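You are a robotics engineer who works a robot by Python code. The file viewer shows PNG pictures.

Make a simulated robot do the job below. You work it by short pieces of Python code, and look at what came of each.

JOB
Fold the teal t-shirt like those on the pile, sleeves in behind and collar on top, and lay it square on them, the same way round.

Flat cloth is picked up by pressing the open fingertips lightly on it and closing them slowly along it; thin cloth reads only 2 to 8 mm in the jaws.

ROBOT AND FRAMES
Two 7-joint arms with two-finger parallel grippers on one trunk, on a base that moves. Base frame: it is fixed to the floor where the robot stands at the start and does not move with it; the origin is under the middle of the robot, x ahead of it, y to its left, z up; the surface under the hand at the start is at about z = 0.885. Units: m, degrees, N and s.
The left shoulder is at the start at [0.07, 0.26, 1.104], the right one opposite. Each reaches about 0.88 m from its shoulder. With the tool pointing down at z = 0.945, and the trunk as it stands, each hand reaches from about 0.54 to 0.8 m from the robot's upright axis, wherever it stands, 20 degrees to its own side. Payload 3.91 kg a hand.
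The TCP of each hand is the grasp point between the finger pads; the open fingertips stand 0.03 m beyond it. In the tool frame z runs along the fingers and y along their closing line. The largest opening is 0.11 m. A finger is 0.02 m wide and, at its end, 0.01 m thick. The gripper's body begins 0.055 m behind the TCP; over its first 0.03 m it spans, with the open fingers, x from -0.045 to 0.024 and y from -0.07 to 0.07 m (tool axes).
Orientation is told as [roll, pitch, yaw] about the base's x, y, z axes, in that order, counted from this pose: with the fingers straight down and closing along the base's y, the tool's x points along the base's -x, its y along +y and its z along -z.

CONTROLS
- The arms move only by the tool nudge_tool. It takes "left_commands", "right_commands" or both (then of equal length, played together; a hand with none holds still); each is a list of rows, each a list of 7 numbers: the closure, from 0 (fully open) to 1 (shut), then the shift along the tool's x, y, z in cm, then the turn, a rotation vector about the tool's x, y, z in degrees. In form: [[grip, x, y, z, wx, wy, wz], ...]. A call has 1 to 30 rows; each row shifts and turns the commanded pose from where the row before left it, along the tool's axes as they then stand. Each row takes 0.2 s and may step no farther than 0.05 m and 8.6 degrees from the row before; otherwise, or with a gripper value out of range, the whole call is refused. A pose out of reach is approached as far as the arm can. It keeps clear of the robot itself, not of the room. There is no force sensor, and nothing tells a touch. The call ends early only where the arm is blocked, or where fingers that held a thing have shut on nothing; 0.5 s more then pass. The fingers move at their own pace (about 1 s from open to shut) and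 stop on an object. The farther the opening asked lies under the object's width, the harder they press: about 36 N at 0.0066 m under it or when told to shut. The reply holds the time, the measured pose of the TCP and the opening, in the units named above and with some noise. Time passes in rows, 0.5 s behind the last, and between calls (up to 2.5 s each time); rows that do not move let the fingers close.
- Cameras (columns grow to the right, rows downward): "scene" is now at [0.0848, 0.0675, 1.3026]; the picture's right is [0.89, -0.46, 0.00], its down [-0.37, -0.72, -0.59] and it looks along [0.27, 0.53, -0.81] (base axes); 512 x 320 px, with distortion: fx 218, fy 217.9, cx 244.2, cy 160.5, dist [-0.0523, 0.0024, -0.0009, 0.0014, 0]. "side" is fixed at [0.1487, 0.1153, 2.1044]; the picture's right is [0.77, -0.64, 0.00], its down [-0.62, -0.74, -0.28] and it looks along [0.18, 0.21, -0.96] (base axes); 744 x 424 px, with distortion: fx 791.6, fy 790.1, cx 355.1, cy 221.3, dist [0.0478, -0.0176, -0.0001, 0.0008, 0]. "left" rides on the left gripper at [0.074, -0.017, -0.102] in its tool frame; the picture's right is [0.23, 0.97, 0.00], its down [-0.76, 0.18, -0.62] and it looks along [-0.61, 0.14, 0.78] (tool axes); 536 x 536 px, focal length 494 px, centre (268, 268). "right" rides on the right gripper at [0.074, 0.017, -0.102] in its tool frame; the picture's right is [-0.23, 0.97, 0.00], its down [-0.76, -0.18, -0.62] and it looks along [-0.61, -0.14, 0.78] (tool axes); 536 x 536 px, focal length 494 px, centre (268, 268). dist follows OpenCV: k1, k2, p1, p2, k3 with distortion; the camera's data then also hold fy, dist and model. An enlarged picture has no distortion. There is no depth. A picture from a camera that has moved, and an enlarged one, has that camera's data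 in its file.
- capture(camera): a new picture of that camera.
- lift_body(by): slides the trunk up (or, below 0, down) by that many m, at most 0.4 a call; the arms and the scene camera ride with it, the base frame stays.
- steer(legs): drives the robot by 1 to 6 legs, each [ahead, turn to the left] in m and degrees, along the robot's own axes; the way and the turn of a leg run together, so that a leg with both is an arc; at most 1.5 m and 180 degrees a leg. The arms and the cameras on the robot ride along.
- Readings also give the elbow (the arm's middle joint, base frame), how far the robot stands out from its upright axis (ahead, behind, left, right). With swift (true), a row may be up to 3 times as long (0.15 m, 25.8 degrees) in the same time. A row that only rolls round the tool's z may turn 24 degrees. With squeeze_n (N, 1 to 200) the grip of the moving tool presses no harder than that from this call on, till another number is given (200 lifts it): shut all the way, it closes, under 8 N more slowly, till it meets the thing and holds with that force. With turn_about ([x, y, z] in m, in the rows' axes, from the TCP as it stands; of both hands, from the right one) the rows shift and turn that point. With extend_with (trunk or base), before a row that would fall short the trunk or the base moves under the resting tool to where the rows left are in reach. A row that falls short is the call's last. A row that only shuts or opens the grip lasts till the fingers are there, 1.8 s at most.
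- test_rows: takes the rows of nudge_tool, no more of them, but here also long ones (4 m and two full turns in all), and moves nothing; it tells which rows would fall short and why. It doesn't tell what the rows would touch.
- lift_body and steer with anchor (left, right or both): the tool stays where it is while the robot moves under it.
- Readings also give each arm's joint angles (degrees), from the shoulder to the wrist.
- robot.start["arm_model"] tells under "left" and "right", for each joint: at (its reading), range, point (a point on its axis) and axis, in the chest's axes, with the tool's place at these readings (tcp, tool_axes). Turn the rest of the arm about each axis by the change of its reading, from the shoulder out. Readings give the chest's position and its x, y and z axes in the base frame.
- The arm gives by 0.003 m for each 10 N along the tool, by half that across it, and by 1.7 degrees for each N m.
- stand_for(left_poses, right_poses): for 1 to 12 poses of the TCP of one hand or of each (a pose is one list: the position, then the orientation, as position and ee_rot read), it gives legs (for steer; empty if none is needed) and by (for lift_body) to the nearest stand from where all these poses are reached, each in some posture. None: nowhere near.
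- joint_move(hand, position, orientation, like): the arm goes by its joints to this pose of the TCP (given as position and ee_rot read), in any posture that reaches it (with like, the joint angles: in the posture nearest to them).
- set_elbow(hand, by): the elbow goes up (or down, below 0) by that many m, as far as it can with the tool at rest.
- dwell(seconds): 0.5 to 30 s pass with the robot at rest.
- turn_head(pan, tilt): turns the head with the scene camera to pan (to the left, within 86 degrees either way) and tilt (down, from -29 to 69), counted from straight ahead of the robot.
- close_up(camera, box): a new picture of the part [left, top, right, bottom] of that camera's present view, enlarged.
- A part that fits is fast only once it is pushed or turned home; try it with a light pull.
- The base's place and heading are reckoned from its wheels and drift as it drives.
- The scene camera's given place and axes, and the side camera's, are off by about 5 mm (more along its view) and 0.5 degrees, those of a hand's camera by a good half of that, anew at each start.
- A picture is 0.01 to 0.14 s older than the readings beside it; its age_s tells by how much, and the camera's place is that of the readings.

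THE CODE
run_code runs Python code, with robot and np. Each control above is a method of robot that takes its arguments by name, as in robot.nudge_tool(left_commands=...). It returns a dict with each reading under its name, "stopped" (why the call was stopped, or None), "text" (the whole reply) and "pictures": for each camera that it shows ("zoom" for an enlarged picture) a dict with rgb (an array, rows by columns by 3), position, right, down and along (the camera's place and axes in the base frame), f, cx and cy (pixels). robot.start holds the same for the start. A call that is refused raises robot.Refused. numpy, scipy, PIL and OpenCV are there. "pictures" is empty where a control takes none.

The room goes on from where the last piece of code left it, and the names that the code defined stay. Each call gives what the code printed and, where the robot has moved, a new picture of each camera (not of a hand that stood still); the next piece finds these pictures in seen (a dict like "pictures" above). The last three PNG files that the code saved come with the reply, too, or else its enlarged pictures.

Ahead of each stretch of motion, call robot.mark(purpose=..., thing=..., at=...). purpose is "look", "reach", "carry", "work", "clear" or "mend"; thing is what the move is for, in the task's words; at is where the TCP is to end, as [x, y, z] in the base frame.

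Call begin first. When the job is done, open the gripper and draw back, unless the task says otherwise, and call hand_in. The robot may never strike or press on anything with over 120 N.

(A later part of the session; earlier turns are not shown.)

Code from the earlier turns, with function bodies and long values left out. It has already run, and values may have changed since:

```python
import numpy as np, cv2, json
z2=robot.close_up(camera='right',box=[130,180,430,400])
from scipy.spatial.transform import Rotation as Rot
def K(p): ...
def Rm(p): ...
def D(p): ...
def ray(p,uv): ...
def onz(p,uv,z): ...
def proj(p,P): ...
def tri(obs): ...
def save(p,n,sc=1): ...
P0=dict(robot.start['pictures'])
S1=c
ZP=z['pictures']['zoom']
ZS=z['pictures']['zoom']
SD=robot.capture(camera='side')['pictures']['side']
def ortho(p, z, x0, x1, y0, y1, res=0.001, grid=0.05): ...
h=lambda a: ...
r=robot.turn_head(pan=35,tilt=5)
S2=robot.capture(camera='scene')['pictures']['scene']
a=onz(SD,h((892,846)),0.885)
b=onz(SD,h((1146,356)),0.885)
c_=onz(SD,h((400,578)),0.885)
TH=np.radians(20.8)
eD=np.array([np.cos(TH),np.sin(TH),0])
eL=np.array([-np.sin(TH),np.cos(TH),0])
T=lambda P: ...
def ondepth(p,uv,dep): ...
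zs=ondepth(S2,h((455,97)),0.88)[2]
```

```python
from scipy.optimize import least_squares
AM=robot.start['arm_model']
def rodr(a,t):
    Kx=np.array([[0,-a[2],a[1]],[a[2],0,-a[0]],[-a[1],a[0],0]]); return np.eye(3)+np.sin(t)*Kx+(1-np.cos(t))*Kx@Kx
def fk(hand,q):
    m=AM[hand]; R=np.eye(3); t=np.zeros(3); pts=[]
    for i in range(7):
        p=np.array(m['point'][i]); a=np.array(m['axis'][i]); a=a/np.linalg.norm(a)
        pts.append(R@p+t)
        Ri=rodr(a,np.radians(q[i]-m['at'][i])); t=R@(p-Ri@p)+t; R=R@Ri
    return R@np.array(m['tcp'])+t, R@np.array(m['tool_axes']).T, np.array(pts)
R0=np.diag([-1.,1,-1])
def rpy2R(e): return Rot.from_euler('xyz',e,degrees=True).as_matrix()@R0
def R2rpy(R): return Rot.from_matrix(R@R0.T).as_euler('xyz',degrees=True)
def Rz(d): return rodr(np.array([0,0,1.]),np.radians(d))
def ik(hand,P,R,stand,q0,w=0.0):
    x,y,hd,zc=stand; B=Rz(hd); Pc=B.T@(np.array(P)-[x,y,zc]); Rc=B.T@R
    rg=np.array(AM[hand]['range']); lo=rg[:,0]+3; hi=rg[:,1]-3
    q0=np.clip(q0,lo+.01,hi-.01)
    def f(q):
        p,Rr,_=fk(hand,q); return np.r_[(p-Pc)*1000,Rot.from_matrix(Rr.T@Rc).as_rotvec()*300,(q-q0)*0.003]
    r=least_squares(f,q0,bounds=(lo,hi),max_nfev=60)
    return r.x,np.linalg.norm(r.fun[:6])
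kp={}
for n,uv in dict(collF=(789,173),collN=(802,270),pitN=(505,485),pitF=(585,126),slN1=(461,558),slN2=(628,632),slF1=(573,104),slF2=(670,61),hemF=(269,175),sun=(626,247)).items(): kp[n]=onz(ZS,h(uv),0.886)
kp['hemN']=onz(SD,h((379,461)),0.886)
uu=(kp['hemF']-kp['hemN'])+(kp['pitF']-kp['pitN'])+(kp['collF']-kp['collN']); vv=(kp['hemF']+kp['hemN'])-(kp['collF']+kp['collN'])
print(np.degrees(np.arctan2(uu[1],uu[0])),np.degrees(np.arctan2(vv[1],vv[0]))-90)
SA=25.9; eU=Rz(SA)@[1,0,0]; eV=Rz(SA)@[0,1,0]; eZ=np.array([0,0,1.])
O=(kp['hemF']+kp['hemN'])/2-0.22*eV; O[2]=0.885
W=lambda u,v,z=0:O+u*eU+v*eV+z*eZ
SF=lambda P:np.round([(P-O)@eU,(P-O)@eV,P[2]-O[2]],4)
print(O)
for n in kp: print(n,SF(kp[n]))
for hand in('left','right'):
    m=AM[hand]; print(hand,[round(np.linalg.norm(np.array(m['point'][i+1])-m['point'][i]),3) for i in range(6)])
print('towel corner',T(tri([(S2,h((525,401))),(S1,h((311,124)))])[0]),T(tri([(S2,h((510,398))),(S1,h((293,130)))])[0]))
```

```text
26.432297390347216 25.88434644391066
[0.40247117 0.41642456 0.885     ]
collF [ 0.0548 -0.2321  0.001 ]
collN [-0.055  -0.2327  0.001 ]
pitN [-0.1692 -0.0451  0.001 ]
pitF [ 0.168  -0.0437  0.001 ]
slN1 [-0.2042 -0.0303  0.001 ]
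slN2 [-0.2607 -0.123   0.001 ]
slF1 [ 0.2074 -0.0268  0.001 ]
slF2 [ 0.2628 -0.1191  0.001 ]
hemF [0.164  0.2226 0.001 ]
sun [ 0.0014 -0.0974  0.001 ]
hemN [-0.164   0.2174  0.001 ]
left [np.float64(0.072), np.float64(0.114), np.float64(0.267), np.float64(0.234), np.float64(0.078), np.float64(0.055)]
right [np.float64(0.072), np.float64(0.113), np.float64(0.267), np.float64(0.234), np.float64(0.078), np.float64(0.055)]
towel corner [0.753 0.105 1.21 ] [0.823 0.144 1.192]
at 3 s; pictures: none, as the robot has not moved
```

```python
last=r
def cur(hand,rd=None):
    rd=rd or last
    return np.array(rd[hand+'_position']),rpy2R(rd[hand+'_ee_rot'])
def torows(P,R,wps):
    rows=[]
    for (Pn,Rn,g) in wps:
        rows.append([float(g)]+[float(x) for x in R.T@(Pn-P)*100]+[float(x) for x in Rot.from_matrix(R.T@Rn).as_rotvec(degrees=True)])
        P,R=Pn,Rn
    return rows
def ori(yaw,tilt=0,axis=None):
    R=Rz(yaw)@R0
    if tilt: R=rodr(axis,np.radians(tilt))@R
    return R
def tip(P,R,g=1): return (P-0.03*R[:,2],R,g)
def emu(wps,stand):
    # world poses for a planned stand -> poses for the present stand
    x,y,hd,dz=stand; B=Rz(hd)
    return [(B.T@(P-[x,y,dz]),B.T@R,g) for P,R,g in wps]
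# tilt about eV: positive => wrist goes to +u
print(ori(0,20,eV)[:,2]@eU)
def side_plan(yaw,v,drag=0.05):
    o=lambda t:ori(yaw,t,eV)
    return [tip(W(-0.095,v,0.08),o(0)),tip(W(-0.095,v,0),o(0)),tip(W(0.04,v,0.17),o(0)),tip(W(-0.095-drag+0.015,v,0.02),o(-25)),tip(W(-0.095-drag,v,0.09),o(-15)),
            tip(W(0.095-drag,v,0.06),o(0)),tip(W(0.095-drag,v,0),o(0)),tip(W(-0.07-drag,v,0.165),o(0)),tip(W(0.08-drag,v,0.02),o(25)),tip(W(0.11-drag,v,0.08),o(20))]
for stand in [(0,0,28,0.1),(0,0,28,0.2),(0,0,28,0.3)]:
  for hand,v in(('left',0.195),('right',-0.19)):
    for yaw in (SA-90,SA+90):
        rows=torows(*cur(hand),emu(side_plan(yaw,v),stand))
        t=robot.test_rows(**{hand+'_commands':rows})
        print(stand,hand,yaw,t['text'][:600].replace('\n',' | '))
```

```text
-0.34202014332566866
(0, 0, 28, 0.1) left -64.1 left hand would fall short: row 7, 9, 10 (row 7: joint 1, 2 at its end (1 is at the shoulder); short by 0.061 m and 0.0 degrees; the last pose is in reach with the trunk moved by 0.1 m; with extend_with the robot looks for a place from which the rows are in reach)
(0, 0, 28, 0.1) left 115.9 left hand would fall short: row 1, 2, 3, 4, 5, 6, 7, 8, 9, 10 (row 1: joint 5, 7 at its end (1 is at the shoulder); short by 0.166 m and 51.0 degrees; the last pose is in reach with the trunk moved by 0.1 m; with extend_with the robot looks for a place from which the rows are in reach)
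(0, 0, 28, 0.1) right -64.1 right hand would fall short: row 9, 10 (row 9: joint 3 at its end (1 is at the shoulder); short by 0.019 m and 2.0 degrees; the last pose is in reach with the trunk moved by 0.05 m; with extend_with the robot looks for a place from which the rows are in reach)
(0, 0, 28, 0.1) right 115.9 right hand would fall short: row 1, 2, 3, 4, 5, 6, 7, 8, 9, 10 (row 1: joint 3, 7 at its end (1 is at the shoulder); short by 0.205 m and 57.0 degrees; the last pose is in reach with the trunk moved by 0.15 m; with extend_with the robot looks for a place from which the rows are in reach)
(0, 0, 28, 0.2) left -64.1 left hand would fall short: row 2, 6, 7, 8, 9, 10 (row 2: joint 1, 2 at its end (1 is at the shoulder); short by 0.02 m and 0.0 degrees; another posture of the arm reaches the last pose; with extend_with the robot looks for a place from which the rows are in reach)
(0, 0, 28, 0.2) left 115.9 left hand would fall short: row 1, 2, 3, 4, 5, 6, 7, 8, 9, 10 (row 1: joint 7 at its end (1 is at the shoulder); short by 0.223 m and 53.0 degrees; another posture of the arm reaches the last pose; with extend_with the robot looks for a place from which the rows are in reach)
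(0, 0, 28, 0.2) right -64.1 right hand would fall short: row 9, 10 (row 9: joint 3 at its end (1 is at the shoulder); short by 0.029 m and 3.0 degrees; another posture of the arm reaches the last pose; with extend_with the robot looks for a place from which the rows are in reach)
(0, 0, 28, 0.2) right 115.9 right hand would fall short: row 1, 2, 3, 4, 5, 6, 7, 8, 9, 10 (row 1: the arm would meet the robot's body; short by 0.282 m and 59.0 degrees; the last pose is in reach with the trunk moved by 0.05 m; with extend_with the robot looks for a place from which the rows are in reach)
(0, 0, 28, 0.3) left -64.1 left hand would fall short: row 1, 2, 3, 4, 5, 6, 7, 8, 9, 10 (row 1: joint 1, 2 at its end (1 is at the shoulder); short by 0.036 m and 7.0 degrees; another posture of the arm reaches the last pose; with extend_with the robot looks for a place from which the rows are in reach)
(0, 0, 28, 0.3) left 115.9 left hand would fall short: row 1, 2, 3, 4, 5, 6, 7, 8, 9, 10 (row 1: joint 5, 7 at its end (1 is at the shoulder); short by 0.28 m and 53.0 degrees; another posture of the arm reaches the last pose; with extend_with the robot looks for a place from which the rows are in reach)
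(0, 0, 28, 0.3) right -64.1 right hand would fall short: row 9, 10 (row 9: joint 3 at its end (1 is at the shoulder); short by 0.05 m and 6.0 degrees; the last pose is in reach with the trunk moved by -0.05 m; with extend_with the robot looks for a place from which the rows are in reach)
(0, 0, 28, 0.3) right 115.9 right hand would fall short: row 1, 2, 3, 4, 5, 6, 7, 8, 9, 10 (row 1: the arm would meet the robot's body; short by 0.36 m and 61.0 degrees; the last pose is in reach with the trunk moved by -0.05 m; with extend_with the robot looks for a place from which the rows are in reach)
at 3 s; pictures: scene, side
```

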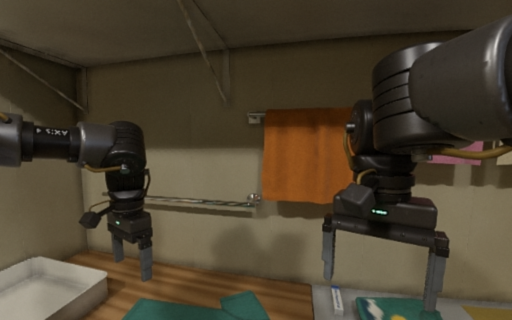

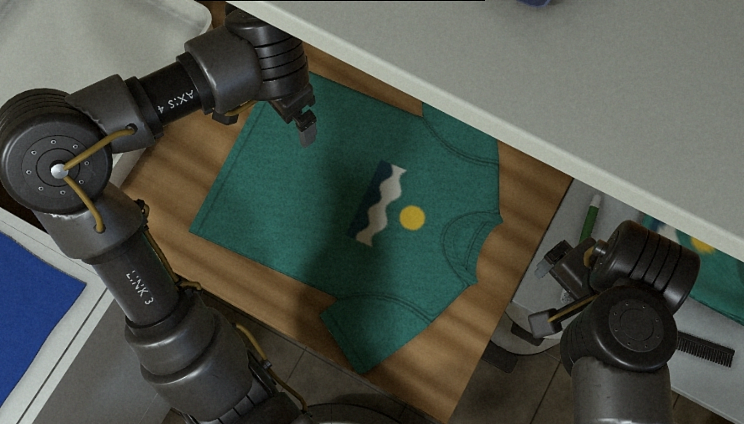

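```python
def fkJ(hand,q):
    m=AM[hand]; R=np.eye(3); t=np.zeros(3); pts=[];ax=[]
    for i in range(7):
        p=PT[hand][i]; a=AX[hand][i]
        pts.append(R@p+t); ax.append(R@a)
        Ri=rodr(a,np.radians(q[i]-m['at'][i])); t=R@(p-Ri@p)+t; R=R@Ri
    P=R@TC[hand]+t; pts=np.array(pts); ax=np.array(ax)
    J=np.vstack([np.cross(ax,P-pts).T,ax.T*0.3])
    return P,R@TA[hand],pts,J
PT={k:np.array(AM[k]['point']) for k in AM}; AX={k:np.array(AM[k]['axis'])/np.linalg.norm(AM[k]['axis'],axis=1)[:,None] for k in AM}
TC={k:np.array(AM[k]['tcp']) for k in AM}; TA={k:np.array(AM[k]['tool_axes']).T for k in AM}
RG=np.array(AM['left']['range'])
def rv(R):
    c=np.clip((np.trace(R)-1)/2,-1,1); a=np.arccos(c); w=np.array([R[2,1]-R[1,2],R[0,2]-R[2,0],R[1,0]-R[0,1]]); n=np.linalg.norm(w)
    return w/n*a if n>1e-9 else np.zeros(3)
def ikc(hand,Pc,Rc,q,mar=3,it=60):
    lo=RG[:,0]+mar; hi=RG[:,1]-mar; q=np.clip(np.array(q,float),lo,hi)
    for k in range(it):
        P,R,pts,J=fkJ(hand,q); e=np.r_[Pc-P,rv(Rc@R.T)*0.3]; n=np.linalg.norm(e)
        if n<2e-4: break
        if n>0.08: e=e*0.08/n
        free=np.ones(7,bool)
        for _ in range(3):
            Jf=J*free; dq=np.degrees(Jf.T@np.linalg.solve(Jf@Jf.T+4e-4*np.eye(6),e))
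            bad=((q<=lo+1e-6)&(dq<0))|((q>=hi-1e-6)&(dq>0))
            if not bad.any(): break
            free&=~bad
        q=np.clip(q+dq,lo,hi)
    return q,n,pts
def toc(P,R,stand):
    x,y,hd,dz=stand; B=Rz(hd); return B.T@(P-[x,y,1.1037+dz]),B.T@R
rng=np.random.default_rng(0)
def sols(hand,P,R,stand,n=40):
    Pc,Rc=toc(P,R,stand); out=[]
    for i in range(n):
        q,e,pts=ikc(hand,Pc,Rc,rng.uniform(RG[:,0],RG[:,1]))
        if e<1e-3: out.append((q,pts))
    return out
np.set_printoptions(suppress=True,linewidth=180,precision=3)
for dz in (0,0.15,0.3):
  st=(0,0,28,dz)
  for hand,v in(('left',0.195),('right',-0.19)):
    for u in (-0.095,0.095):
        ss=sols(hand,*tip(W(u,v,0),ori(SA-90))[:2],st)
        ss.sort(key=lambda s:s[0][0])
        print(dz,hand,u,len(ss))
        for q,pts in ss[::max(1,len(ss)//4)]: print('    ',np.round(q),pts[3])
```

```text
0 left -0.095 17
     [-62. 127.  65. 115. -81.  14.  57.] [0.297 0.546 0.104]
     [-40. 144.  20. 117. -43.  20.  63.] [0.292 0.474 0.222]
     [116. -20. 112. 116.  68.  17.  84.] [0.403 0.157 0.151]
     [ 132.   46. -141.  116.  -62.   18.   60.] [0.291 0.518 0.169]
     [134.  -7. 144. 118.  31.  21.  77.] [0.358 0.234 0.246]
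0 left 0.095 19
     [106.  -5. 114.  53.  81.  26. 131.] [0.439 0.256 0.09 ]
     [ 107.   25. -121.   53.  -81.   26.   23.] [0.412 0.398 0.09 ]
     [109.  -4. 123.  57.  73.  32. 126.] [0.435 0.258 0.106]
     [111.  -3. 129.  60.  67.  37. 121.] [0.431 0.261 0.119]
     [ 115.   22. -144.   63.  -60.   40.   38.] [0.404 0.386 0.13 ]
0 right -0.095 5
     [107.   2. -96. 103. -81.  15. -77.] [ 0.434 -0.244  0.105]
     [ 125.   -4. -122.  107.  -48.   24.  -69.] [ 0.388 -0.211  0.201]
     [ 125.   -4. -123.  107.  -47.   25.  -68.] [ 0.386 -0.209  0.204]
     [ 128.   -6. -127.  107.  -41.   26.  -67.] [ 0.376 -0.199  0.216]
     [ 132.   -9. -134.  108.  -31.   27.  -64.] [ 0.358 -0.18   0.233]
0 right 0.095 5
     [ 104.  -16. -122.   34.  -81.   37. -128.] [ 0.418 -0.128  0.073]
     [ 104.  -16. -122.   34.  -81.   37. -128.] [ 0.419 -0.129  0.073]
     [ 109.  -15. -132.   46.  -67.   45. -114.] [ 0.417 -0.142  0.099]
     [ 109.  -15. -132.   47.  -66.   45. -114.] [ 0.417 -0.143  0.101]
     [ 115.  -15. -144.   56.  -45.   51.  -97.] [ 0.408 -0.145  0.128]
0.15 left -0.095 20
     [-63. 143.  21. 112. -35.   4.  62.] [0.36  0.476 0.116]
     [ 84.  55. -96. 108. -80.  -7.  51.] [ 0.313  0.55  -0.029]
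     [ 92. -20. 109. 109.  72.  -4.  90.] [0.436 0.158 0.003]
     [ 92. -20. 110. 109.  71.  -4.  90.] [0.436 0.158 0.005]
0.15 left 0.095 14
     [ 85.  26. -95.  41. -81.   3.  14.] [ 0.422  0.397 -0.037]
     [ 89.  -5. 111.  47.  73.  14. 133.] [ 0.449  0.259 -0.017]
     [ 95.  -3. 130.  55.  59.  26. 120.] [0.449 0.264 0.016]
     [ 99.  -1. 140.  59.  48.  31. 112.] [0.448 0.272 0.034]
     [100.  -0. 144.  60.  44.  33. 109.] [0.447 0.276 0.04 ]
0.15 right -0.095 7
     [ 86.   1. -99.  96. -81.  -5. -83.] [ 0.448 -0.238 -0.032]
     [  91.   -0. -108.   98.  -72.   -1.  -81.] [ 0.448 -0.231 -0.   ]
     [ 107.   -9. -132.  101.  -44.    9.  -71.] [ 0.431 -0.181  0.088]
     [ 114.  -16. -144.  102.  -27.   12.  -65.] [ 0.409 -0.141  0.122]
     [ 114.  -16. -144.  102.  -27.   12.  -65.] [ 0.409 -0.141  0.122]
     [ 114.  -16. -144.  102.  -27.   12.  -65.] [ 0.409 -0.141  0.122]
     [ 114.  -16. -144.  102.  -27.   12.  -65.] [ 0.409 -0.141  0.122]
0.15 right 0.095 26
     [  49.  -18.  -18.   56.    7. -107.  110.] [ 0.359 -0.136 -0.212]
     [  55.  -20.  -29.   44.   54. -106.   72.] [ 0.372 -0.117 -0.179]
     [ 82. -20. 134.   5.  75.  45.   7.] [ 0.428 -0.154 -0.071]
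     [  89.  -17. -126.   31.  -69.   30. -124.] [ 0.424 -0.126 -0.024]
     [  96.  -16. -144.   47.  -47.   40. -102.] [ 0.429 -0.137  0.014]
0.3 left -0.095 22
     [  11.    7.    9.   96.   15. -108. -117.] [ 0.168  0.308 -0.363]
     [ 46.  47. -62.  88. -81. -28.  29.] [ 0.28   0.518 -0.183]
     [ 68. -19. 101.  90.  71. -21. 109.] [ 0.407  0.163 -0.144]
     [  86.   41. -138.   94.  -40.   -6.   50.] [ 0.367  0.492 -0.042]
     [ 89.  -6. 144.  95.  36.  -5.  91.] [ 0.448  0.241 -0.032]
0.3 left 0.095 23
     [  44.    6.    7.   41.   15.  -86. -116.] [ 0.355  0.302 -0.247]
     [  53.    2.   15.   27.   45.  -74. -147.] [ 0.389  0.281 -0.204]
     [ 63.  15. -23.   5. -51. -54. -49.] [ 0.411  0.347 -0.142]
     [ 72.   9. 142.  16.  52.  37. 130.] [ 0.413  0.341 -0.14 ]
     [  75.   14. -139.   27.  -45.   35.   33.] [ 0.423  0.331 -0.119]
0.3 right -0.095 18
     [  14.  -15.  -19.   85.  -33. -106.  147.] [ 0.189 -0.154 -0.344]
     [  16.  -18.  -10.   82.  -54. -108.  160.] [ 0.195 -0.135 -0.336]
     [  16.  -20.   -7.   80.  -62. -109.  166.] [ 0.199 -0.127 -0.331]
     [  27.   -7.  -60.   77.   72. -111.   80.] [ 0.254 -0.191 -0.324]
     [  86.  -11. -138.   84.  -43.    0.  -81.] [ 0.435 -0.168 -0.051]
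0.3 right 0.095 15
     [ 52. -19. -14.  22.  -1. -76. 116.] [ 0.37  -0.132 -0.194]
     [ 52. -18. -15.  22.  -3. -76. 118.] [ 0.37  -0.133 -0.194]
     [ 52. -20. -13.  21.   7. -75. 108.] [ 0.368 -0.125 -0.192]
     [ 52. -20. -13.  21.   7. -75. 108.] [ 0.368 -0.125 -0.191]
     [ 58. -18. -18.  10. -18. -69. 133.] [ 0.39  -0.136 -0.162]
at 3 s; pictures: none, as the robot has not moved
```

```python
import time,re
def short(t):
    x=t['text']
    if 'fall short' not in x: return 'OK'
    return ' ; '.join(l[:150] for l in x.split('\n') if 'short' in l)
def side_plan(yaw,v,drag=0.05,t1=20,t2=15):
    o=lambda t:ori(yaw,t,eV)
    return [tip(W(-0.095,v,0.08),o(0)),tip(W(-0.095,v,0),o(0)),tip(W(0.04,v,0.17),o(0)),tip(W(-0.095-drag+0.015,v,0.015),o(-t1)),tip(W(-0.095-drag,v,0.07),o(-t1/2)),
            tip(W(0.095-drag,v,0.06),o(0)),tip(W(0.095-drag,v,0),o(0)),tip(W(-0.07-drag,v,0.165),o(0)),tip(W(0.08-drag,v,0.015),o(t2)),tip(W(0.09-drag,v,0.07),o(t2/2))]
t0=time.time()
for hd in (15,22,30):
  for dz in (-0.08,0,0.07):
    stand=(0,0,hd,dz)
    for hand,v in(('left',0.195),('right',-0.19)):
        t=robot.test_rows(**{hand+'_commands':torows(*cur(hand),emu(side_plan(SA-90,v),stand))})
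        print(stand,short(t),hand)
print(time.time()-t0); print(t.keys(),t['text'])
```

```text
(0, 0, 15, -0.08) left hand would fall short: row 3, 4 (row 3: joint 2, 5 at its end (1 is at the shoulder); short by 0.018 m and 0.0 degrees; another posture of the ar left
(0, 0, 15, -0.08) right hand would fall short: row 3, 4, 6, 7, 8, 9, 10 (row 3: the arm would meet the robot's body; short by 0.152 m and 0.0 degrees; no clear posture  right
(0, 0, 15, 0) left hand would fall short: row 4 (row 4: joint 4 at its end (1 is at the shoulder); short by 0.021 m and 2.0 degrees; another posture of the arm reac left
(0, 0, 15, 0) right hand would fall short: row 3, 4, 6, 7, 8, 9, 10 (row 3: the arm would meet the robot's body; short by 0.13 m and 0.0 degrees; no clear posture r right
(0, 0, 15, 0.07) left hand would fall short: row 4 (row 4: joint 4 at its end (1 is at the shoulder); short by 0.009 m and 1.0 degrees; another posture of the arm reac left
(0, 0, 15, 0.07) right hand would fall short: row 3, 6, 7, 9, 10 (row 3: the arm would meet the robot's body; short by 0.098 m and 0.0 degrees; no clear posture reache right
(0, 0, 22, -0.08) left hand would fall short: row 3, 9, 10 (row 3: joint 2, 5 at its end (1 is at the shoulder); short by 0.055 m and 0.0 degrees; another posture of th left
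(0, 0, 22, -0.08) right hand would fall short: row 3, 4, 6, 7, 9, 10 (row 3: the arm would meet the robot's body; short by 0.083 m and 0.0 degrees; another posture of t right
(0, 0, 22, 0) left hand would fall short: row 9 (row 9: joint 2, 5 at its end (1 is at the shoulder); short by 0.006 m and 1.0 degrees; another posture of the arm r left
(0, 0, 22, 0) right hand would fall short: row 3, 9, 10 (row 3: the arm would meet the robot's body; short by 0.038 m and 0.0 degrees; the last pose is in reach wit right
(0, 0, 22, 0.07) left hand would fall short: row 9 (row 9: joint 1, 2 at its end (1 is at the shoulder); short by 0.008 m and 1.0 degrees; another posture of the arm r left
(0, 0, 22, 0.07) right hand would fall short: row 9, 10 (row 9: joint 2, 3 at its end (1 is at the shoulder); short by 0.009 m and 1.0 degrees; another posture of the  right
(0, 0, 30, -0.08) left hand would fall short: row 3, 4, 6, 7, 8, 9, 10 (row 3: joint 2, 5 at its end (1 is at the shoulder); short by 0.11 m and 0.0 degrees; another po left
(0, 0, 30, -0.08) right hand would fall short: row 3 (row 3: the arm would meet the robot's body; short by 0.004 m and 0.0 degrees; another posture of the arm reaches t right
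(0, 0, 30, 0) left hand would fall short: row 3, 6, 7, 9, 10 (row 3: joint 2, 5 at its end (1 is at the shoulder); short by 0.066 m and 0.0 degrees; another posture left
(0, 0, 30, 0) OK right
(0, 0, 30, 0.07) left hand would fall short: row 3, 6, 7, 9, 10 (row 3: joint 2, 5 at its end (1 is at the shoulder); short by 0.034 m and 0.0 degrees; another posture left
(0, 0, 30, 0.07) OK right
3.93131422996521
dict_keys(['stopped', 'text', 'every row is in reach', 'pictures']) every row is in reach
at 3 s; pictures: scene, side
```

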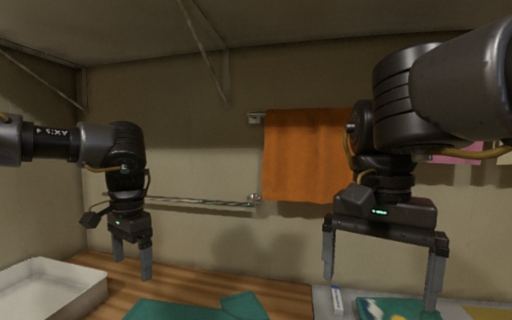

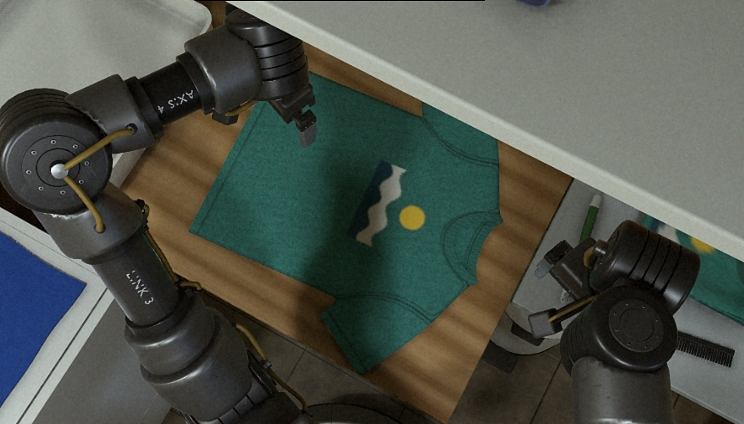

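```python
def caps(hand,q):
    P,R,p,J=fkJ(hand,q); s=-1 if hand=='left' else 1
    return [(p[1],p[3],0.06),(p[3],p[4],0.047),(p[4],p[5],0.05),(p[5],P-0.11*R[:,2],0.045),
            (P+R@[-0.01,-0.05,-0.08],P+R@[-0.01,0.05,-0.08],0.036),(P+R@[0.08,s*0.017,-0.11],P+R@[0.05,s*0.017,-0.13],0.025),(P-0.05*R[:,2],P+0.02*R[:,2],0.015)]
ts=np.linspace(0,1,9)[:,None]
def cloud(cs):
    return np.vstack([a+(b-a)*ts for a,b,r in cs]),np.concatenate([np.full(9,r) for a,b,r in cs])
def clear(cl,cr):
    d=np.linalg.norm(cl[0][:,None]-cr[0][None],axis=2)-cl[1][:,None]-cr[1][None]; return d.min()
def fam(hand,P,R,stand,sign=-1):
    Pc,Rc=toc(P,R,stand); out=[]
    for q3 in (144,130,115,100):
      for q7 in (-100,100):
        q,e,pts=ikc(hand,Pc,Rc,[105,10,sign*q3,70,sign*55,25,q7],it=40)
        if e<1e-3 and q[2]*sign>60: out.append(q)
    return out
def pair(L,Rr,stand):
    a=fam('left',L[0],L[1],stand); b=fam('right',Rr[0],Rr[1],stand)
    if not a or not b: return (len(a),len(b))
    ca=[cloud(caps('left',q)) for q in a]; cb=[cloud(caps('right',q)) for q in b]
    best=max(((clear(x,y),i,j) for i,x in enumerate(ca) for j,y in enumerate(cb)))
    return round(best[0],3),np.round(a[best[1]]),np.round(b[best[2]])
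print('side folds, left in the elbow-forward family')
for stand in [(0,0,30,0.05),(0,0,30,0.12),(0,0,34,0.08)]:
    print(stand)
    for L,Rr in zip(side_plan(SA-90,0.195,0.04),side_plan(SA-90,-0.19,0.04)): print('   ',pair(L,Rr,stand))
```

```text
side folds, left in the elbow-forward family
(0, 0, 30, 0.05)
    (np.float64(0.236), array([ 122.,   49., -116.,  113.,  -81.,   18.,   56.]), array([ 117.,    4., -105.,  106.,  -70.,   22.,  -73.]))
    (np.float64(0.236), array([ 110.,   50., -115.,  113.,  -76.,    8.,   56.]), array([ 108.,    2., -109.,  106.,  -67.,   12.,  -73.]))
    (np.float64(0.227), array([ 126.,   25., -131.,   68.,  -81.,   39.,   30.]), array([ 126.,   -6., -125.,   67.,  -68.,   48., -104.]))
    (np.float64(0.236), array([ 132.,   54., -144.,  135.,  -53.,  -14.,   66.]), array([ 118.,   -7., -114.,  125.,  -66.,   -6.,  -47.]))
    (np.float64(0.236), array([ 121.,   59., -110.,  131.,  -81.,    7.,   67.]), array([ 123.,   -1., -107.,  122.,  -64.,   11.,  -55.]))
    (np.float64(0.236), array([ 110.,   30., -117.,   67.,  -81.,   23.,   31.]), array([ 115.,   -5., -125.,   69.,  -63.,   36., -100.]))
    (np.float64(0.236), array([ 114.,   25., -144.,   76.,  -52.,   31.,   47.]), array([ 111.,   -6., -130.,   71.,  -55.,   33.,  -96.]))
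    (np.float64(0.236), array([ 138.,   46., -124.,  112.,  -81.,   30.,   55.]), array([ 126.,    5., -100.,  105.,  -74.,   33.,  -74.]))
    (np.float64(0.208), array([ 105.,   14., -142.,   46.,  -81.,   50.,   18.]), array([ 107.,  -13., -137.,   52.,  -64.,   58., -111.]))
    (np.float64(0.223), array([ 113.,   21., -132.,   57.,  -81.,   39.,   24.]), array([ 116.,   -9., -134.,   62.,  -60.,   52., -103.]))
(0, 0, 30, 0.12)
    (np.float64(0.236), array([ 111.,   50., -115.,  113.,  -77.,    9.,   56.]), array([ 109.,    3., -109.,  107.,  -67.,   13.,  -72.]))
    (np.float64(0.236), array([ 100.,   50., -116.,  110.,  -71.,    0.,   54.]), array([ 104.,   -1., -119.,  104.,  -59.,    7.,  -73.]))
    (np.float64(0.236), array([ 117.,   30., -121.,   72.,  -81.,   27.,   33.]), array([ 120.,   -4., -123.,   73.,  -65.,   38.,  -99.]))
    (np.float64(0.236), array([ 100.,   62., -114.,  131.,  -65.,  -24.,   61.]), array([ 108.,  -10., -120.,  121.,  -66.,  -16.,  -48.]))
    (np.float64(0.236), array([ 129.,   51., -144.,  131.,  -55.,   -4.,   66.]), array([ 114.,   -3., -113.,  121.,  -63.,    1.,  -54.]))
    (np.float64(0.236), array([ 113.,   25., -144.,   75.,  -52.,   31.,   47.]), array([ 110.,   -6., -131.,   71.,  -54.,   32.,  -96.]))
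    (np.float64(0.236), array([ 106.,   25., -144.,   73.,  -48.,   27.,   47.]), array([ 103.,   -7., -133.,   68.,  -52.,   28.,  -96.]))
    (np.float64(0.236), array([ 140.,   42., -144.,  117.,  -60.,   24.,   61.]), array([ 122.,    3., -108.,  110.,  -64.,   25.,  -69.]))
    (np.float64(0.217), array([  96.,   14., -135.,   40.,  -81.,   42.,   16.]), array([ 100.,  -13., -138.,   49.,  -60.,   53., -110.]))
    (np.float64(0.235), array([ 103.,   23., -123.,   56.,  -81.,   29.,   25.]), array([ 106.,   -8., -127.,   58.,  -66.,   40., -109.]))
(0, 0, 34, 0.08)
    (np.float64(0.236), array([ 113.,   44., -110.,  108.,  -81.,   14.,   54.]), array([ 121.,    5., -117.,  112.,  -57.,   20.,  -66.]))
    (np.float64(0.236), array([ 104.,   44., -113.,  107.,  -74.,    5.,   54.]), array([ 105.,    6., -112.,  110.,  -66.,    7.,  -70.]))
    (np.float64(0.229), array([ 120.,   21., -127.,   63.,  -81.,   36.,   28.]), array([ 124.,    1., -122.,   77.,  -67.,   40.,  -98.]))
    (np.float64(0.236), array([ 108.,   55., -117.,  130.,  -65.,  -18.,   63.]), array([ 117.,   -8., -121.,  128.,  -62.,  -11.,  -42.]))
    (np.float64(0.236), array([ 131.,   46., -138.,  128.,  -57.,    3.,   66.]), array([ 119.,    2., -110.,  126.,  -64.,    6.,  -50.]))
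    (np.float64(0.236), array([ 104.,   23., -114.,   59.,  -81.,   21.,   27.]), array([ 115.,    0., -129.,   77.,  -56.,   32.,  -94.]))
    (np.float64(0.236), array([ 109.,   18., -144.,   69.,  -49.,   33.,   46.]), array([ 102.,    3., -117.,   72.,  -68.,   19., -101.]))
    (np.float64(0.236), array([ 129.,   43., -117.,  110.,  -81.,   26.,   54.]), array([ 127.,    8., -106.,  112.,  -66.,   30.,  -67.]))
    (0, 4)
    (np.float64(0.22), array([ 107.,   13., -132.,   47.,  -81.,   40.,   20.]), array([ 109.,   -0., -119.,   64.,  -74.,   36., -109.]))
at 3 s; pictures: none, as the robot has not moved
```

```python
PA=24.4; pU=Rz(PA)@[1,0,0]; pV=Rz(PA)@[0,1,0]
PF=np.array([0.719,0.086,0.922])   # middle of the pile's folded edge
WP=lambda u,v,z=0:PF+u*pU+v*pV+z*eZ
for farhand in('left','right'):
  for tn,tf in((0,0),(-15,0),(-25,-10)):
    for hd in (30,40,50,60):
        stand=(0,0,hd,0.08)
        N=tip(W(-0.04-0.068,0,0),ori(SA,tn,eV)); F=tip(W(-0.04+0.068,0,0),ori(SA+180,tf,eV)); F2=tip(W(-0.04+0.068,0,0),ori(SA,tf,eV))
        print('shirt far=',farhand,tn,tf,hd,pair(*((F,N) if farhand=='left' else (N,F)),stand),pair(*((F2,N) if farhand=='left' else (N,F2)),stand)[0])
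```

```text
shirt far= left 0 0 30 (8, 0) 4
shirt far= left 0 0 40 (np.float64(0.004), array([  96.,   -0., -104.,   62.,  -80.,   12.,  -42.]), array([ 115.,  -20., -129.,   86.,  -43.,   26., -147.])) -0.011
shirt far= left 0 0 50 (0, 4) 0
shirt far= left 0 0 60 (0, 4) 0
shirt far= left -15 0 30 (8, 0) 4
shirt far= left -15 0 40 (np.float64(0.028), array([  98.,   -0., -109.,   63.,  -76.,   15.,  -40.]), array([ 108.,  -20., -115.,   90.,  -67.,    4., -146.])) 0.02
shirt far= left -15 0 50 (0, 4) 0
shirt far= left -15 0 60 (0, 4) 0
shirt far= left -25 -10 30 (8, 0) 4
shirt far= left -25 -10 40 (8, 0) 4
shirt far= left -25 -10 50 (np.float64(0.03), array([  99.,  -10., -112.,   64.,  -66.,   10.,  -38.]), array([ 116.,  -20., -127.,  106.,  -61.,   -1., -125.])) 0.012
shirt far= left -25 -10 60 (0, 4) 0
shirt far= right 0 0 30 (0, 0) 0
shirt far= right 0 0 40 (4, 0) 4
shirt far= right 0 0 50 (np.float64(0.033), array([ 106.,   -2., -115.,   96.,  -63.,   14.,  164.]), array([  95.,   -0., -103.,   61.,  -81.,   11.,   -5.])) -0.011
shirt far= right 0 0 60 (np.float64(0.035), array([ 101.,  -13., -107.,   81.,  -72.,   13.,  151.]), array([  96.,   17., -102.,   79.,  -81.,    7.,    7.])) -0.011
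shirt far= right -15 0 30 (4, 0) 4
shirt far= right -15 0 40 (0, 0) 0
shirt far= right -15 0 50 (np.float64(0.073), array([ 94.,   5., -98., 109., -79., -13., 169.]), array([  97.,   -1., -107.,   62.,  -78.,   14.,   -3.])) 0.02
shirt far= right -15 0 60 (np.float64(0.073), array([  97.,   -6., -101.,   98.,  -72.,   -9.,  160.]), array([  98.,   16., -106.,   80.,  -77.,   10.,    8.])) 0.02
shirt far= right -25 -10 30 (4, 0) 4
shirt far= right -25 -10 40 (np.float64(0.07), array([ 121.,   -2., -140.,  128.,  -38.,  -25., -168.]), array([  94.,  -16., -101.,   50.,  -81.,    1.,  -10.])) 0.012
shirt far= right -25 -10 50 (0, 8) 0
shirt far= right -25 -10 60 (np.float64(0.072), array([ 103.,   -6., -111.,  108.,  -60.,  -19.,  168.]), array([ 102.,   14., -113.,   89.,  -73.,    2.,   19.])) 0.012
at 3 s; pictures: none, as the robot has not moved
```

```python
def stT(dep,lat,hd,dz): 
    p=dep*eD+lat*eL; return (p[0],p[1],hd,dz)
def pilewps(u,yaw,t):
    return [tip(WP(u,-0.22,0.22),ori(yaw,t,pV)),tip(WP(u,-0.015,0.02),ori(yaw,t,pV))]
for farhand,stands in (('left',[(0,0,-10),(0,0,0),(0.05,-0.05,-10),(0.05,-0.05,5),(0.1,-0.1,-10),(0.1,-0.1,5),(0.15,-0.15,0)]),('right',[(0.1,-0.2,20),(0.1,-0.3,20),(0.15,-0.3,20),(0.15,-0.3,35),(0.15,-0.4,35),(0.15,-0.4,50)])):
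  for s_ in stands:
    for tn,tf in((-25,-15),(-35,-25)):
        stand=stT(*s_,0.1)
        N=pilewps(-0.068,PA,tn); F=pilewps(0.068,PA+180,tf); F2=pilewps(0.068,PA,tf)
        o=[pair(*((f,n) if farhand=='left' else (n,f)),stand) for f,n in zip(F,N)]
        print(farhand,s_,tn,tf,[(x[0] if len(x)==3 else x) for x in o])
```

```text
left (0, 0, -10) -25 -15 [(0, 4), np.float64(0.011)]
left (0, 0, -10) -35 -25 [(0, 4), np.float64(0.052)]
left (0, 0, 0) -25 -15 [(0, 4), (0, 4)]
left (0, 0, 0) -35 -25 [(0, 4), (0, 4)]
left (0.05, -0.05, -10) -25 -15 [(0, 4), np.float64(0.06)]
left (0.05, -0.05, -10) -35 -25 [(0, 4), np.float64(0.052)]
left (0.05, -0.05, 5) -25 -15 [(0, 4), np.float64(0.006)]
left (0.05, -0.05, 5) -35 -25 [(0, 4), np.float64(0.051)]
left (0.1, -0.1, -10) -25 -15 [(0, 4), np.float64(0.06)]
left (0.1, -0.1, -10) -35 -25 [(0, 4), np.float64(0.052)]
left (0.1, -0.1, 5) -25 -15 [(0, 4), np.float64(0.06)]
left (0.1, -0.1, 5) -35 -25 [(0, 4), np.float64(0.052)]
left (0.15, -0.15, 0) -25 -15 [(0, 4), (8, 0)]
left (0.15, -0.15, 0) -35 -25 [(0, 4), np.float64(0.052)]
right (0.1, -0.2, 20) -25 -15 [(0, 8), np.float64(0.024)]
right (0.1, -0.2, 20) -35 -25 [(0, 8), np.float64(0.051)]
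right (0.1, -0.3, 20) -25 -15 [np.float64(-0.022), (4, 0)]
right (0.1, -0.3, 20) -35 -25 [np.float64(0.02), (4, 0)]
right (0.15, -0.3, 20) -25 -15 [np.float64(0.015), (4, 0)]
right (0.15, -0.3, 20) -35 -25 [np.float64(0.039), np.float64(0.047)]
right (0.15, -0.3, 35) -25 -15 [(0, 8), np.float64(0.06)]
right (0.15, -0.3, 35) -35 -25 [(0, 8), np.float64(0.052)]
right (0.15, -0.4, 35) -25 -15 [np.float64(0.038), (0, 0)]
right (0.15, -0.4, 35) -35 -25 [np.float64(0.051), np.float64(0.052)]
right (0.15, -0.4, 50) -25 -15 [(0, 8), np.float64(0.06)]
right (0.15, -0.4, 50) -35 -25 [(0, 8), np.float64(0.052)]
at 3 s; pictures: none, as the robot has not moved
```

```python
VL,VR=0.196,-0.186; YS=SA-90
def sp(u,z,t,v,g=1): return tip(W(u,v,z),ori(YS,t,eV),g)
pl=[(-0.093,0.08,0),(-0.093,0,0),(-0.02,0.09,0),(0.075,0.17,0),(0.02,0.115,-12),(-0.045,0.06,-20),(-0.115,0.012,-22),(-0.14,0.06,-15),
    (0.05,0.06,0),(0.05,0,0),(-0.03,0.1,0),(-0.11,0.165,0),(-0.04,0.08,12),(0.03,0.012,20),(0.05,0.06,15)]
for stand in [(0,0,29,0.1),(0,0,31,0.1),(0,0,33,0.1),(0,0,31,0.14)]:
    t=robot.test_rows(right_commands=torows(*cur('right'),emu([sp(*p,VR) for p in pl],stand)))
    q=np.array([118,48,-125,110,-68,20,56.]); es=[];qs=[]
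    for p in pl:
        q,e,_=ikc('left',*toc(*sp(*p,VL)[:2],stand),q); es.append(round(e*1000)); qs.append(q)
    print(stand,short(t),es)
print(np.round(qs))
stand=(0,0,31,0.1)
PL=sp(-0.093,0.15,0,VL)
qg,e,_=ikc('left',*toc(*PL[:2],stand),[125,45,-128,110,-68,25,56.]); print(qg,e)
q0=np.array(last['left_joint angles'])
for a in np.linspace(0,1,7):
    P,R,p,_=fkJ('left',q0+(qg-q0)*a); B=Rz(31); o=np.array([0,0,1.2037])
    print(T(B@P+o),T(B@p[3]+o),np.round(B@R[:,2],2))
```

```text
(0, 0, 29, 0.1) OK [0, 0, 0, 0, 0, 0, 0, 0, 0, 0, 0, 0, 0, 5, 2]
(0, 0, 31, 0.1) OK [0, 0, 0, 0, 0, 0, 0, 0, 0, 0, 0, 0, 0, 10, 7]
(0, 0, 33, 0.1) OK [0, 0, 0, 0, 0, 0, 0, 0, 0, 0, 0, 0, 0, 16, 12]
(0, 0, 31, 0.14) OK [0, 0, 0, 0, 0, 0, 0, 0, 0, 0, 0, 0, 0, 10, 4]
[[ 115.   46. -127.  112.  -67.   10.   57.]
 [ 105.   45. -129.  108.  -60.    2.   55.]
 [ 113.   38. -127.   94.  -66.   17.   48.]
 [ 115.   21. -133.   60.  -72.   36.   31.]
 [ 112.   41. -120.   96.  -65.    6.   48.]
 [ 108.   52. -121.  117.  -59.  -14.   55.]
 [ 102.   59. -125.  129.  -55.  -29.   57.]
 [ 112.   59. -124.  133.  -65.  -15.   65.]
 [ 104.   29. -125.   71.  -67.   21.   37.]
 [  98.   28. -126.   68.  -62.   18.   37.]
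 [ 112.   40. -121.   96.  -72.   15.   48.]
 [ 123.   49. -118.  115.  -79.   18.   58.]
 [ 108.   33. -124.   83.  -77.   26.   41.]
 [  92.    9. -144.   33.  -81.   51.   13.]
 [  97.    9. -144.   34.  -81.   52.   13.]]
[ 130.783   43.997 -128.318  111.326  -72.445   23.34    56.196] 2.0604159470801478e-05
[0.261 0.577 1.221] [0.012 0.518 1.489] [-0.  0. -1.]
[0.198 0.623 1.15 ] [-0.078  0.578  1.398] [ 0.23 -0.14 -0.96]
[0.211 0.599 1.056] [-0.088  0.622  1.287] [ 0.38 -0.31 -0.87]
[0.275 0.53  0.996] [-0.022  0.645  1.209] [ 0.39 -0.48 -0.79]
[0.341 0.454 0.985] [0.081 0.643 1.2  ] [ 0.26 -0.53 -0.81]
[0.386 0.413 1.008] [0.172 0.612 1.266] [ 0.1  -0.37 -0.92]
[0.414 0.433 1.065] [0.207 0.551 1.378] [ 0.  0. -1.]
at 3 s; pictures: scene, side
```

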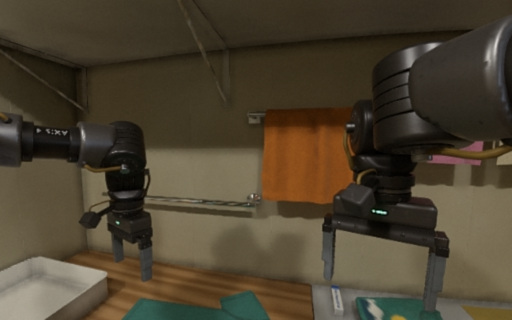

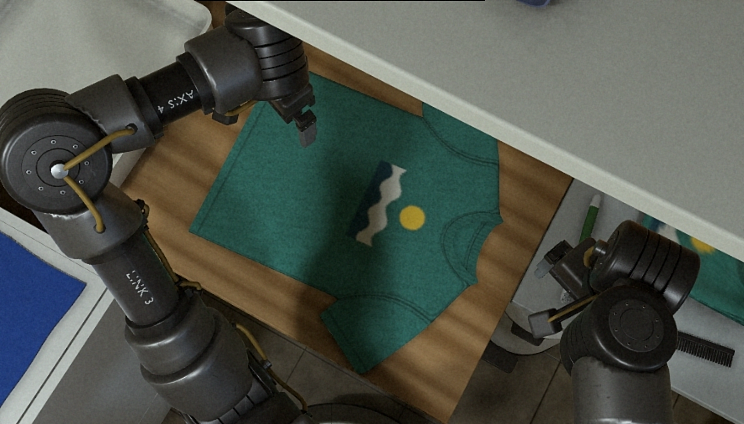

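```python
robot.mark(purpose='reach',thing='the teal t-shirt',at=[float(x) for x in sp(-0.093,0,0,VL)[0]])
r=robot.lift_body(by=0.12); print(r['stopped'])
r=robot.steer(legs=[[0,28.5]]); print(r['stopped'])
last=robot.turn_head(pan=14,tilt=55); print(last['text'])
```

```text
None
None
t: 8.9
left_position: [0.0664, 0.6296, 1.2414]
left_ee_rot: [0.0, 0.1, 28.4]
left_finger_gap: 0.1102
left_joint angles: [-0.6, 138.7, 3.5, 107.7, -73.2, 46.4, 116.7]
left_elbow: [-0.152, 0.497, 1.509]
right_position: [0.3678, 0.2723, 1.3252]
right_ee_rot: [0.0, 0.0, 28.6]
right_finger_gap: 0.1102
right_joint angles: [157.8, -15.5, -134.4, 75.2, -25.9, 77.2, -158.1]
right_elbow: [0.264, -0.013, 1.548]
trunk travel left (down, up): [-0.734, 0.206]
robot x, y, heading: [0.0023, -0.0016, 28.3]
stands out: [0.5, 0.28, 0.59, 0.33]
chest position: [-0.0, 0.0004, 1.2241]
chest axes: [[0.8786, 0.4775, -0.0001], [-0.4775, 0.8786, -0.0003], [0.0, 0.0003, 1.0]]
head pan, tilt: [14.0, 55.0]
at 9 s; pictures: scene, right, left, side
```

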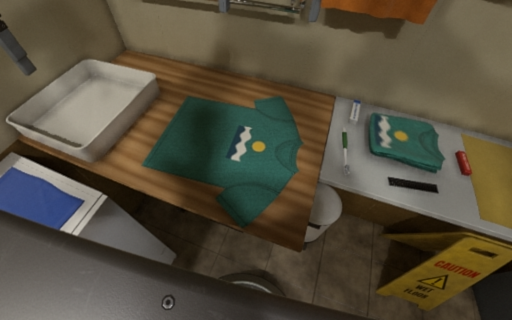

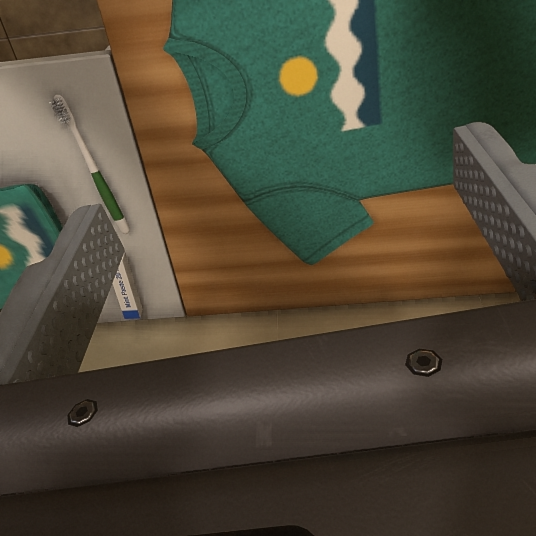

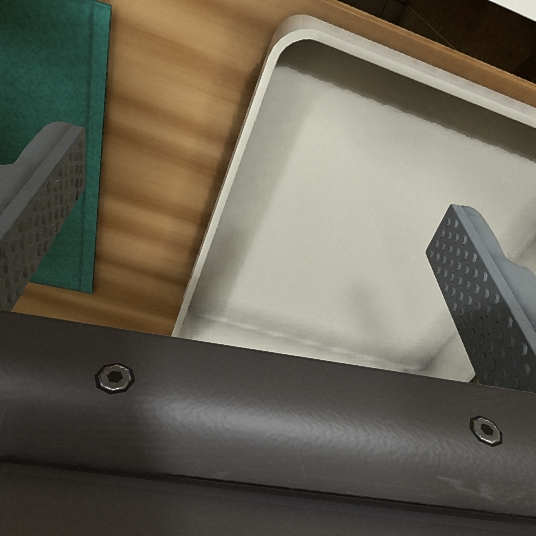

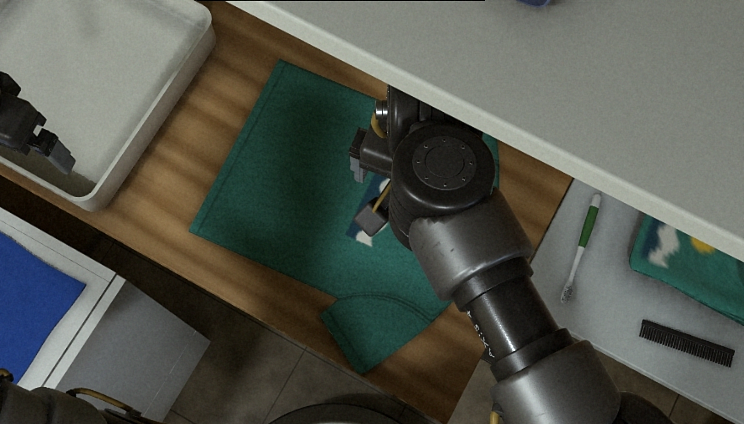

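```python
P1=dict(seen)
ZP1=robot.close_up(camera='scene',box=[355,105,459,175])['pictures']['zoom']
ZPs=robot.close_up(camera='side',box=[600,190,744,340])['pictures']['zoom']
def orthoF(p,z,org,ang,u0,u1,v0,v1,res=0.0005,grid=0.02):
    B=Rz(ang); q=dict(p); o=np.array([org[0],org[1],0.])
    q['position']=B.T@(np.array(p['position'])-o)
    for k in('right','down','along'): q[k]=B.T@np.array(p[k])
    return ortho(q,z,u0,u1,v0,v1,res,grid)
save(np.hstack([orthoF(p,0.922,PF,PA,-0.15,0.15,-0.26,0.05) for p in (ZP1,ZPs)]),'a.png')
save(np.hstack([orthoF(p,0.886,O,SA,-0.28,0.28,-0.27,0.27,0.001,0.05) for p in (P1['scene'],P1['right'],P1['left'])]),'b.png')
save(ZP1,'c.png',2)
print(tri([(P1['right'],(298.5,76)),(SD,h((825,435))),(ZS,h((626,247)))]))
print(tri([(P1['left'],(92,293)),(P1['side'],(280,60)),(P0['left'],(436,210)),(ZS,h((269,175)))]))
```

```text
(array([0.447, 0.329, 0.886]), [array([ 1., -1.]), array([ 0.2, -0.1]), array([ 0.7, -0.4])])
(array([0.455, 0.683, 0.889]), [array([-0.9, -0.2]), array([-1.,  0.]), array([ 3.2, -3.1]), array([ 2.7, -1.5])])
at 9 s; pictures: a.png, b.png, c.png
```

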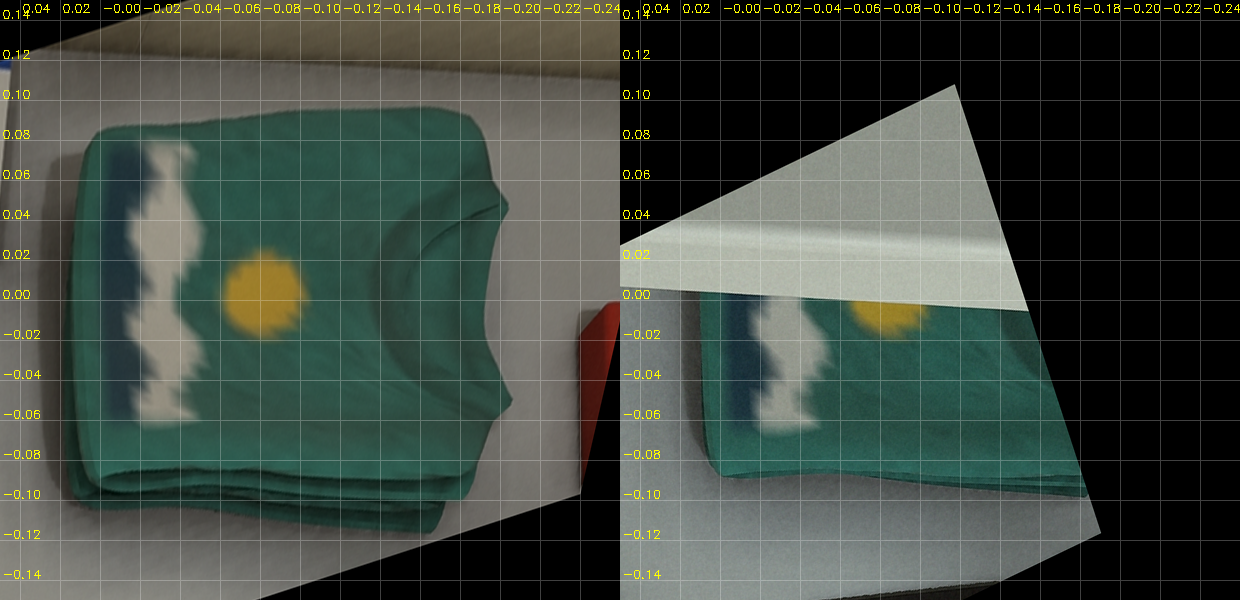

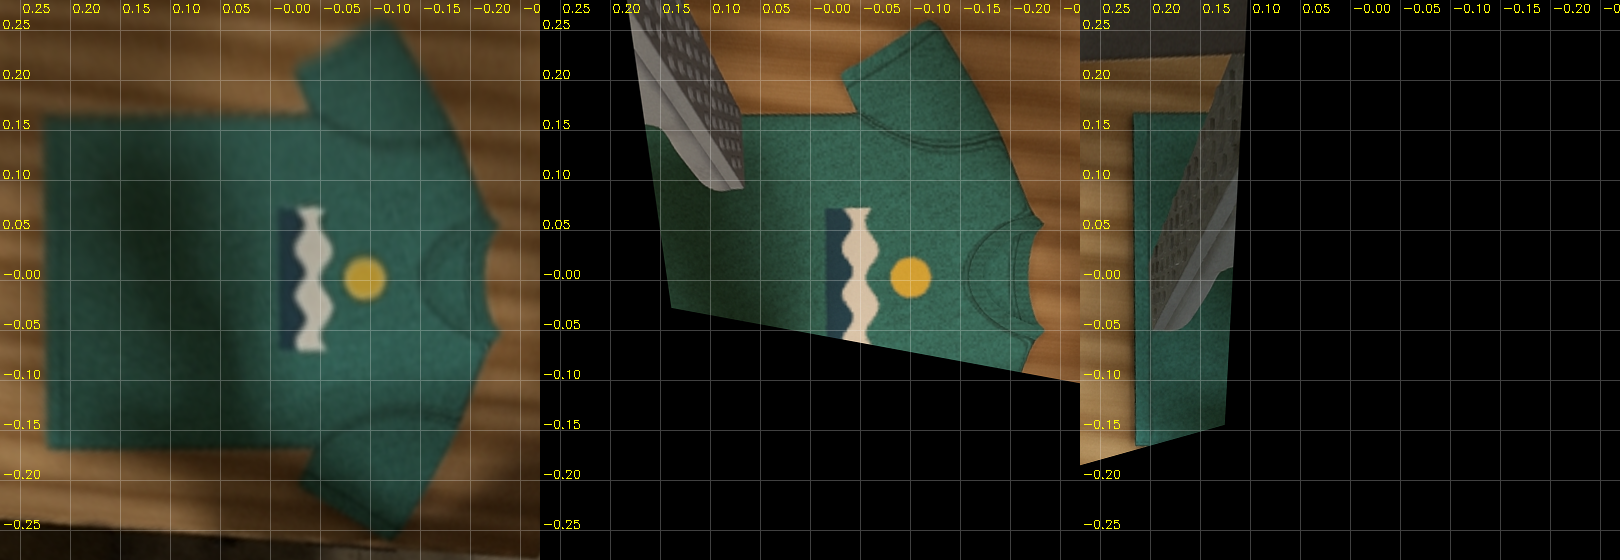

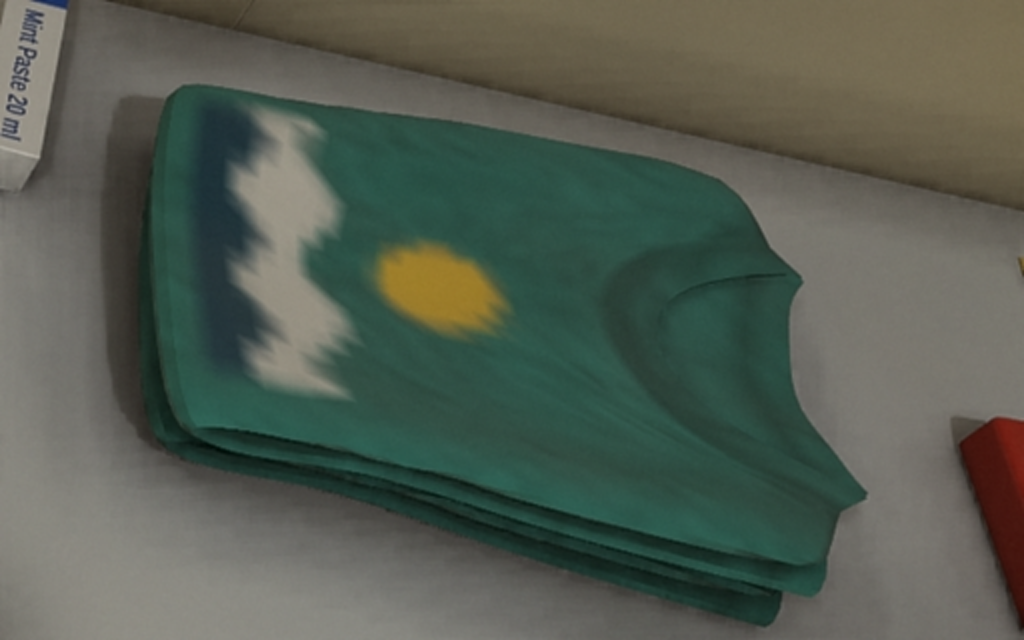

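```python
VL,VR=0.194,-0.187
def stand_now():
    c=last['chest position']; ax=np.array(last['chest axes']); return (c[0],c[1],np.degrees(np.arctan2(ax[0,1],ax[0,0])),c[2]-1.1037)
st=stand_now(); print(st)
PL=sp(-0.093,0.19,0,VL)
qg,e,_=ikc('left',*toc(*PL[:2],st),[130,44,-130,110,-68,25,56.]); print(qg,e)
q0=np.array(last['left_joint angles'])
for a in np.linspace(0,1,7):
    P,R,p,_=fkJ('left',q0+(qg-q0)*a); B=Rz(st[2]); o=np.array([0,0,1.1037+st[3]])
    print(T(B@P+o),T(B@p[3]+o))
robot.mark(purpose='reach',thing='the teal t-shirt, near side at the hem',at=[float(x) for x in sp(-0.093,0,0,VL)[0]])
try:
    last=robot.joint_move(hand='left',position=[float(x) for x in PL[0]],orientation=[0,0,YS],like=[float(x) for x in qg]); print(last['text'])
except robot.Refused as e: print('refused',e)
```

```text
(-0.0, 0.0004, np.float64(28.52311860631203), 0.12040000000000006)
[ 136.207   46.334 -131.254  113.288  -73.395   25.653   56.891] 2.5769895440958656e-05
[0.286 0.564 1.242] [0.035 0.517 1.509]
[0.222 0.612 1.174] [-0.057  0.579  1.42 ]
[0.232 0.588 1.082] [-0.067  0.623  1.309]
[0.291 0.517 1.026] [-0.001  0.645  1.233]
[0.352 0.442 1.019] [0.099 0.641 1.227]
[0.392 0.405 1.044] [0.182 0.609 1.297]
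[0.414 0.431 1.105] [0.205 0.55  1.411]
t: 14.1
left_position: [0.2339, 0.5511, 1.1045]
left_ee_rot: [0.0, -0.1, -64.1]
left_finger_gap: 0.1102
left_joint angles: [135.6, 46.6, -130.3, 113.1, -74.2, 25.4, 56.5]
left_elbow: [-0.003, 0.589, 1.408]
right_position: [0.3677, 0.2725, 1.3251]
right_ee_rot: [0.0, 0.0, 28.6]
right_finger_gap: 0.1102
right_joint angles: [157.7, -15.5, -134.1, 75.1, -27.0, 77.1, -158.8]
right_elbow: [0.265, -0.013, 1.548]
trunk travel left (down, up): [-0.734, 0.206]
robot x, y, heading: [0.0024, -0.0016, 28.3]
stands out: [0.54, 0.28, 0.6, 0.33]
chest position: [-0.0, 0.0004, 1.2245]
chest axes: [[0.8786, 0.4775, -0.0001], [-0.4775, 0.8786, -0.0004], [-0.0001, 0.0004, 1.0]]
head pan, tilt: [14.0, 55.1]
at 14 s; pictures: scene, left, side
```

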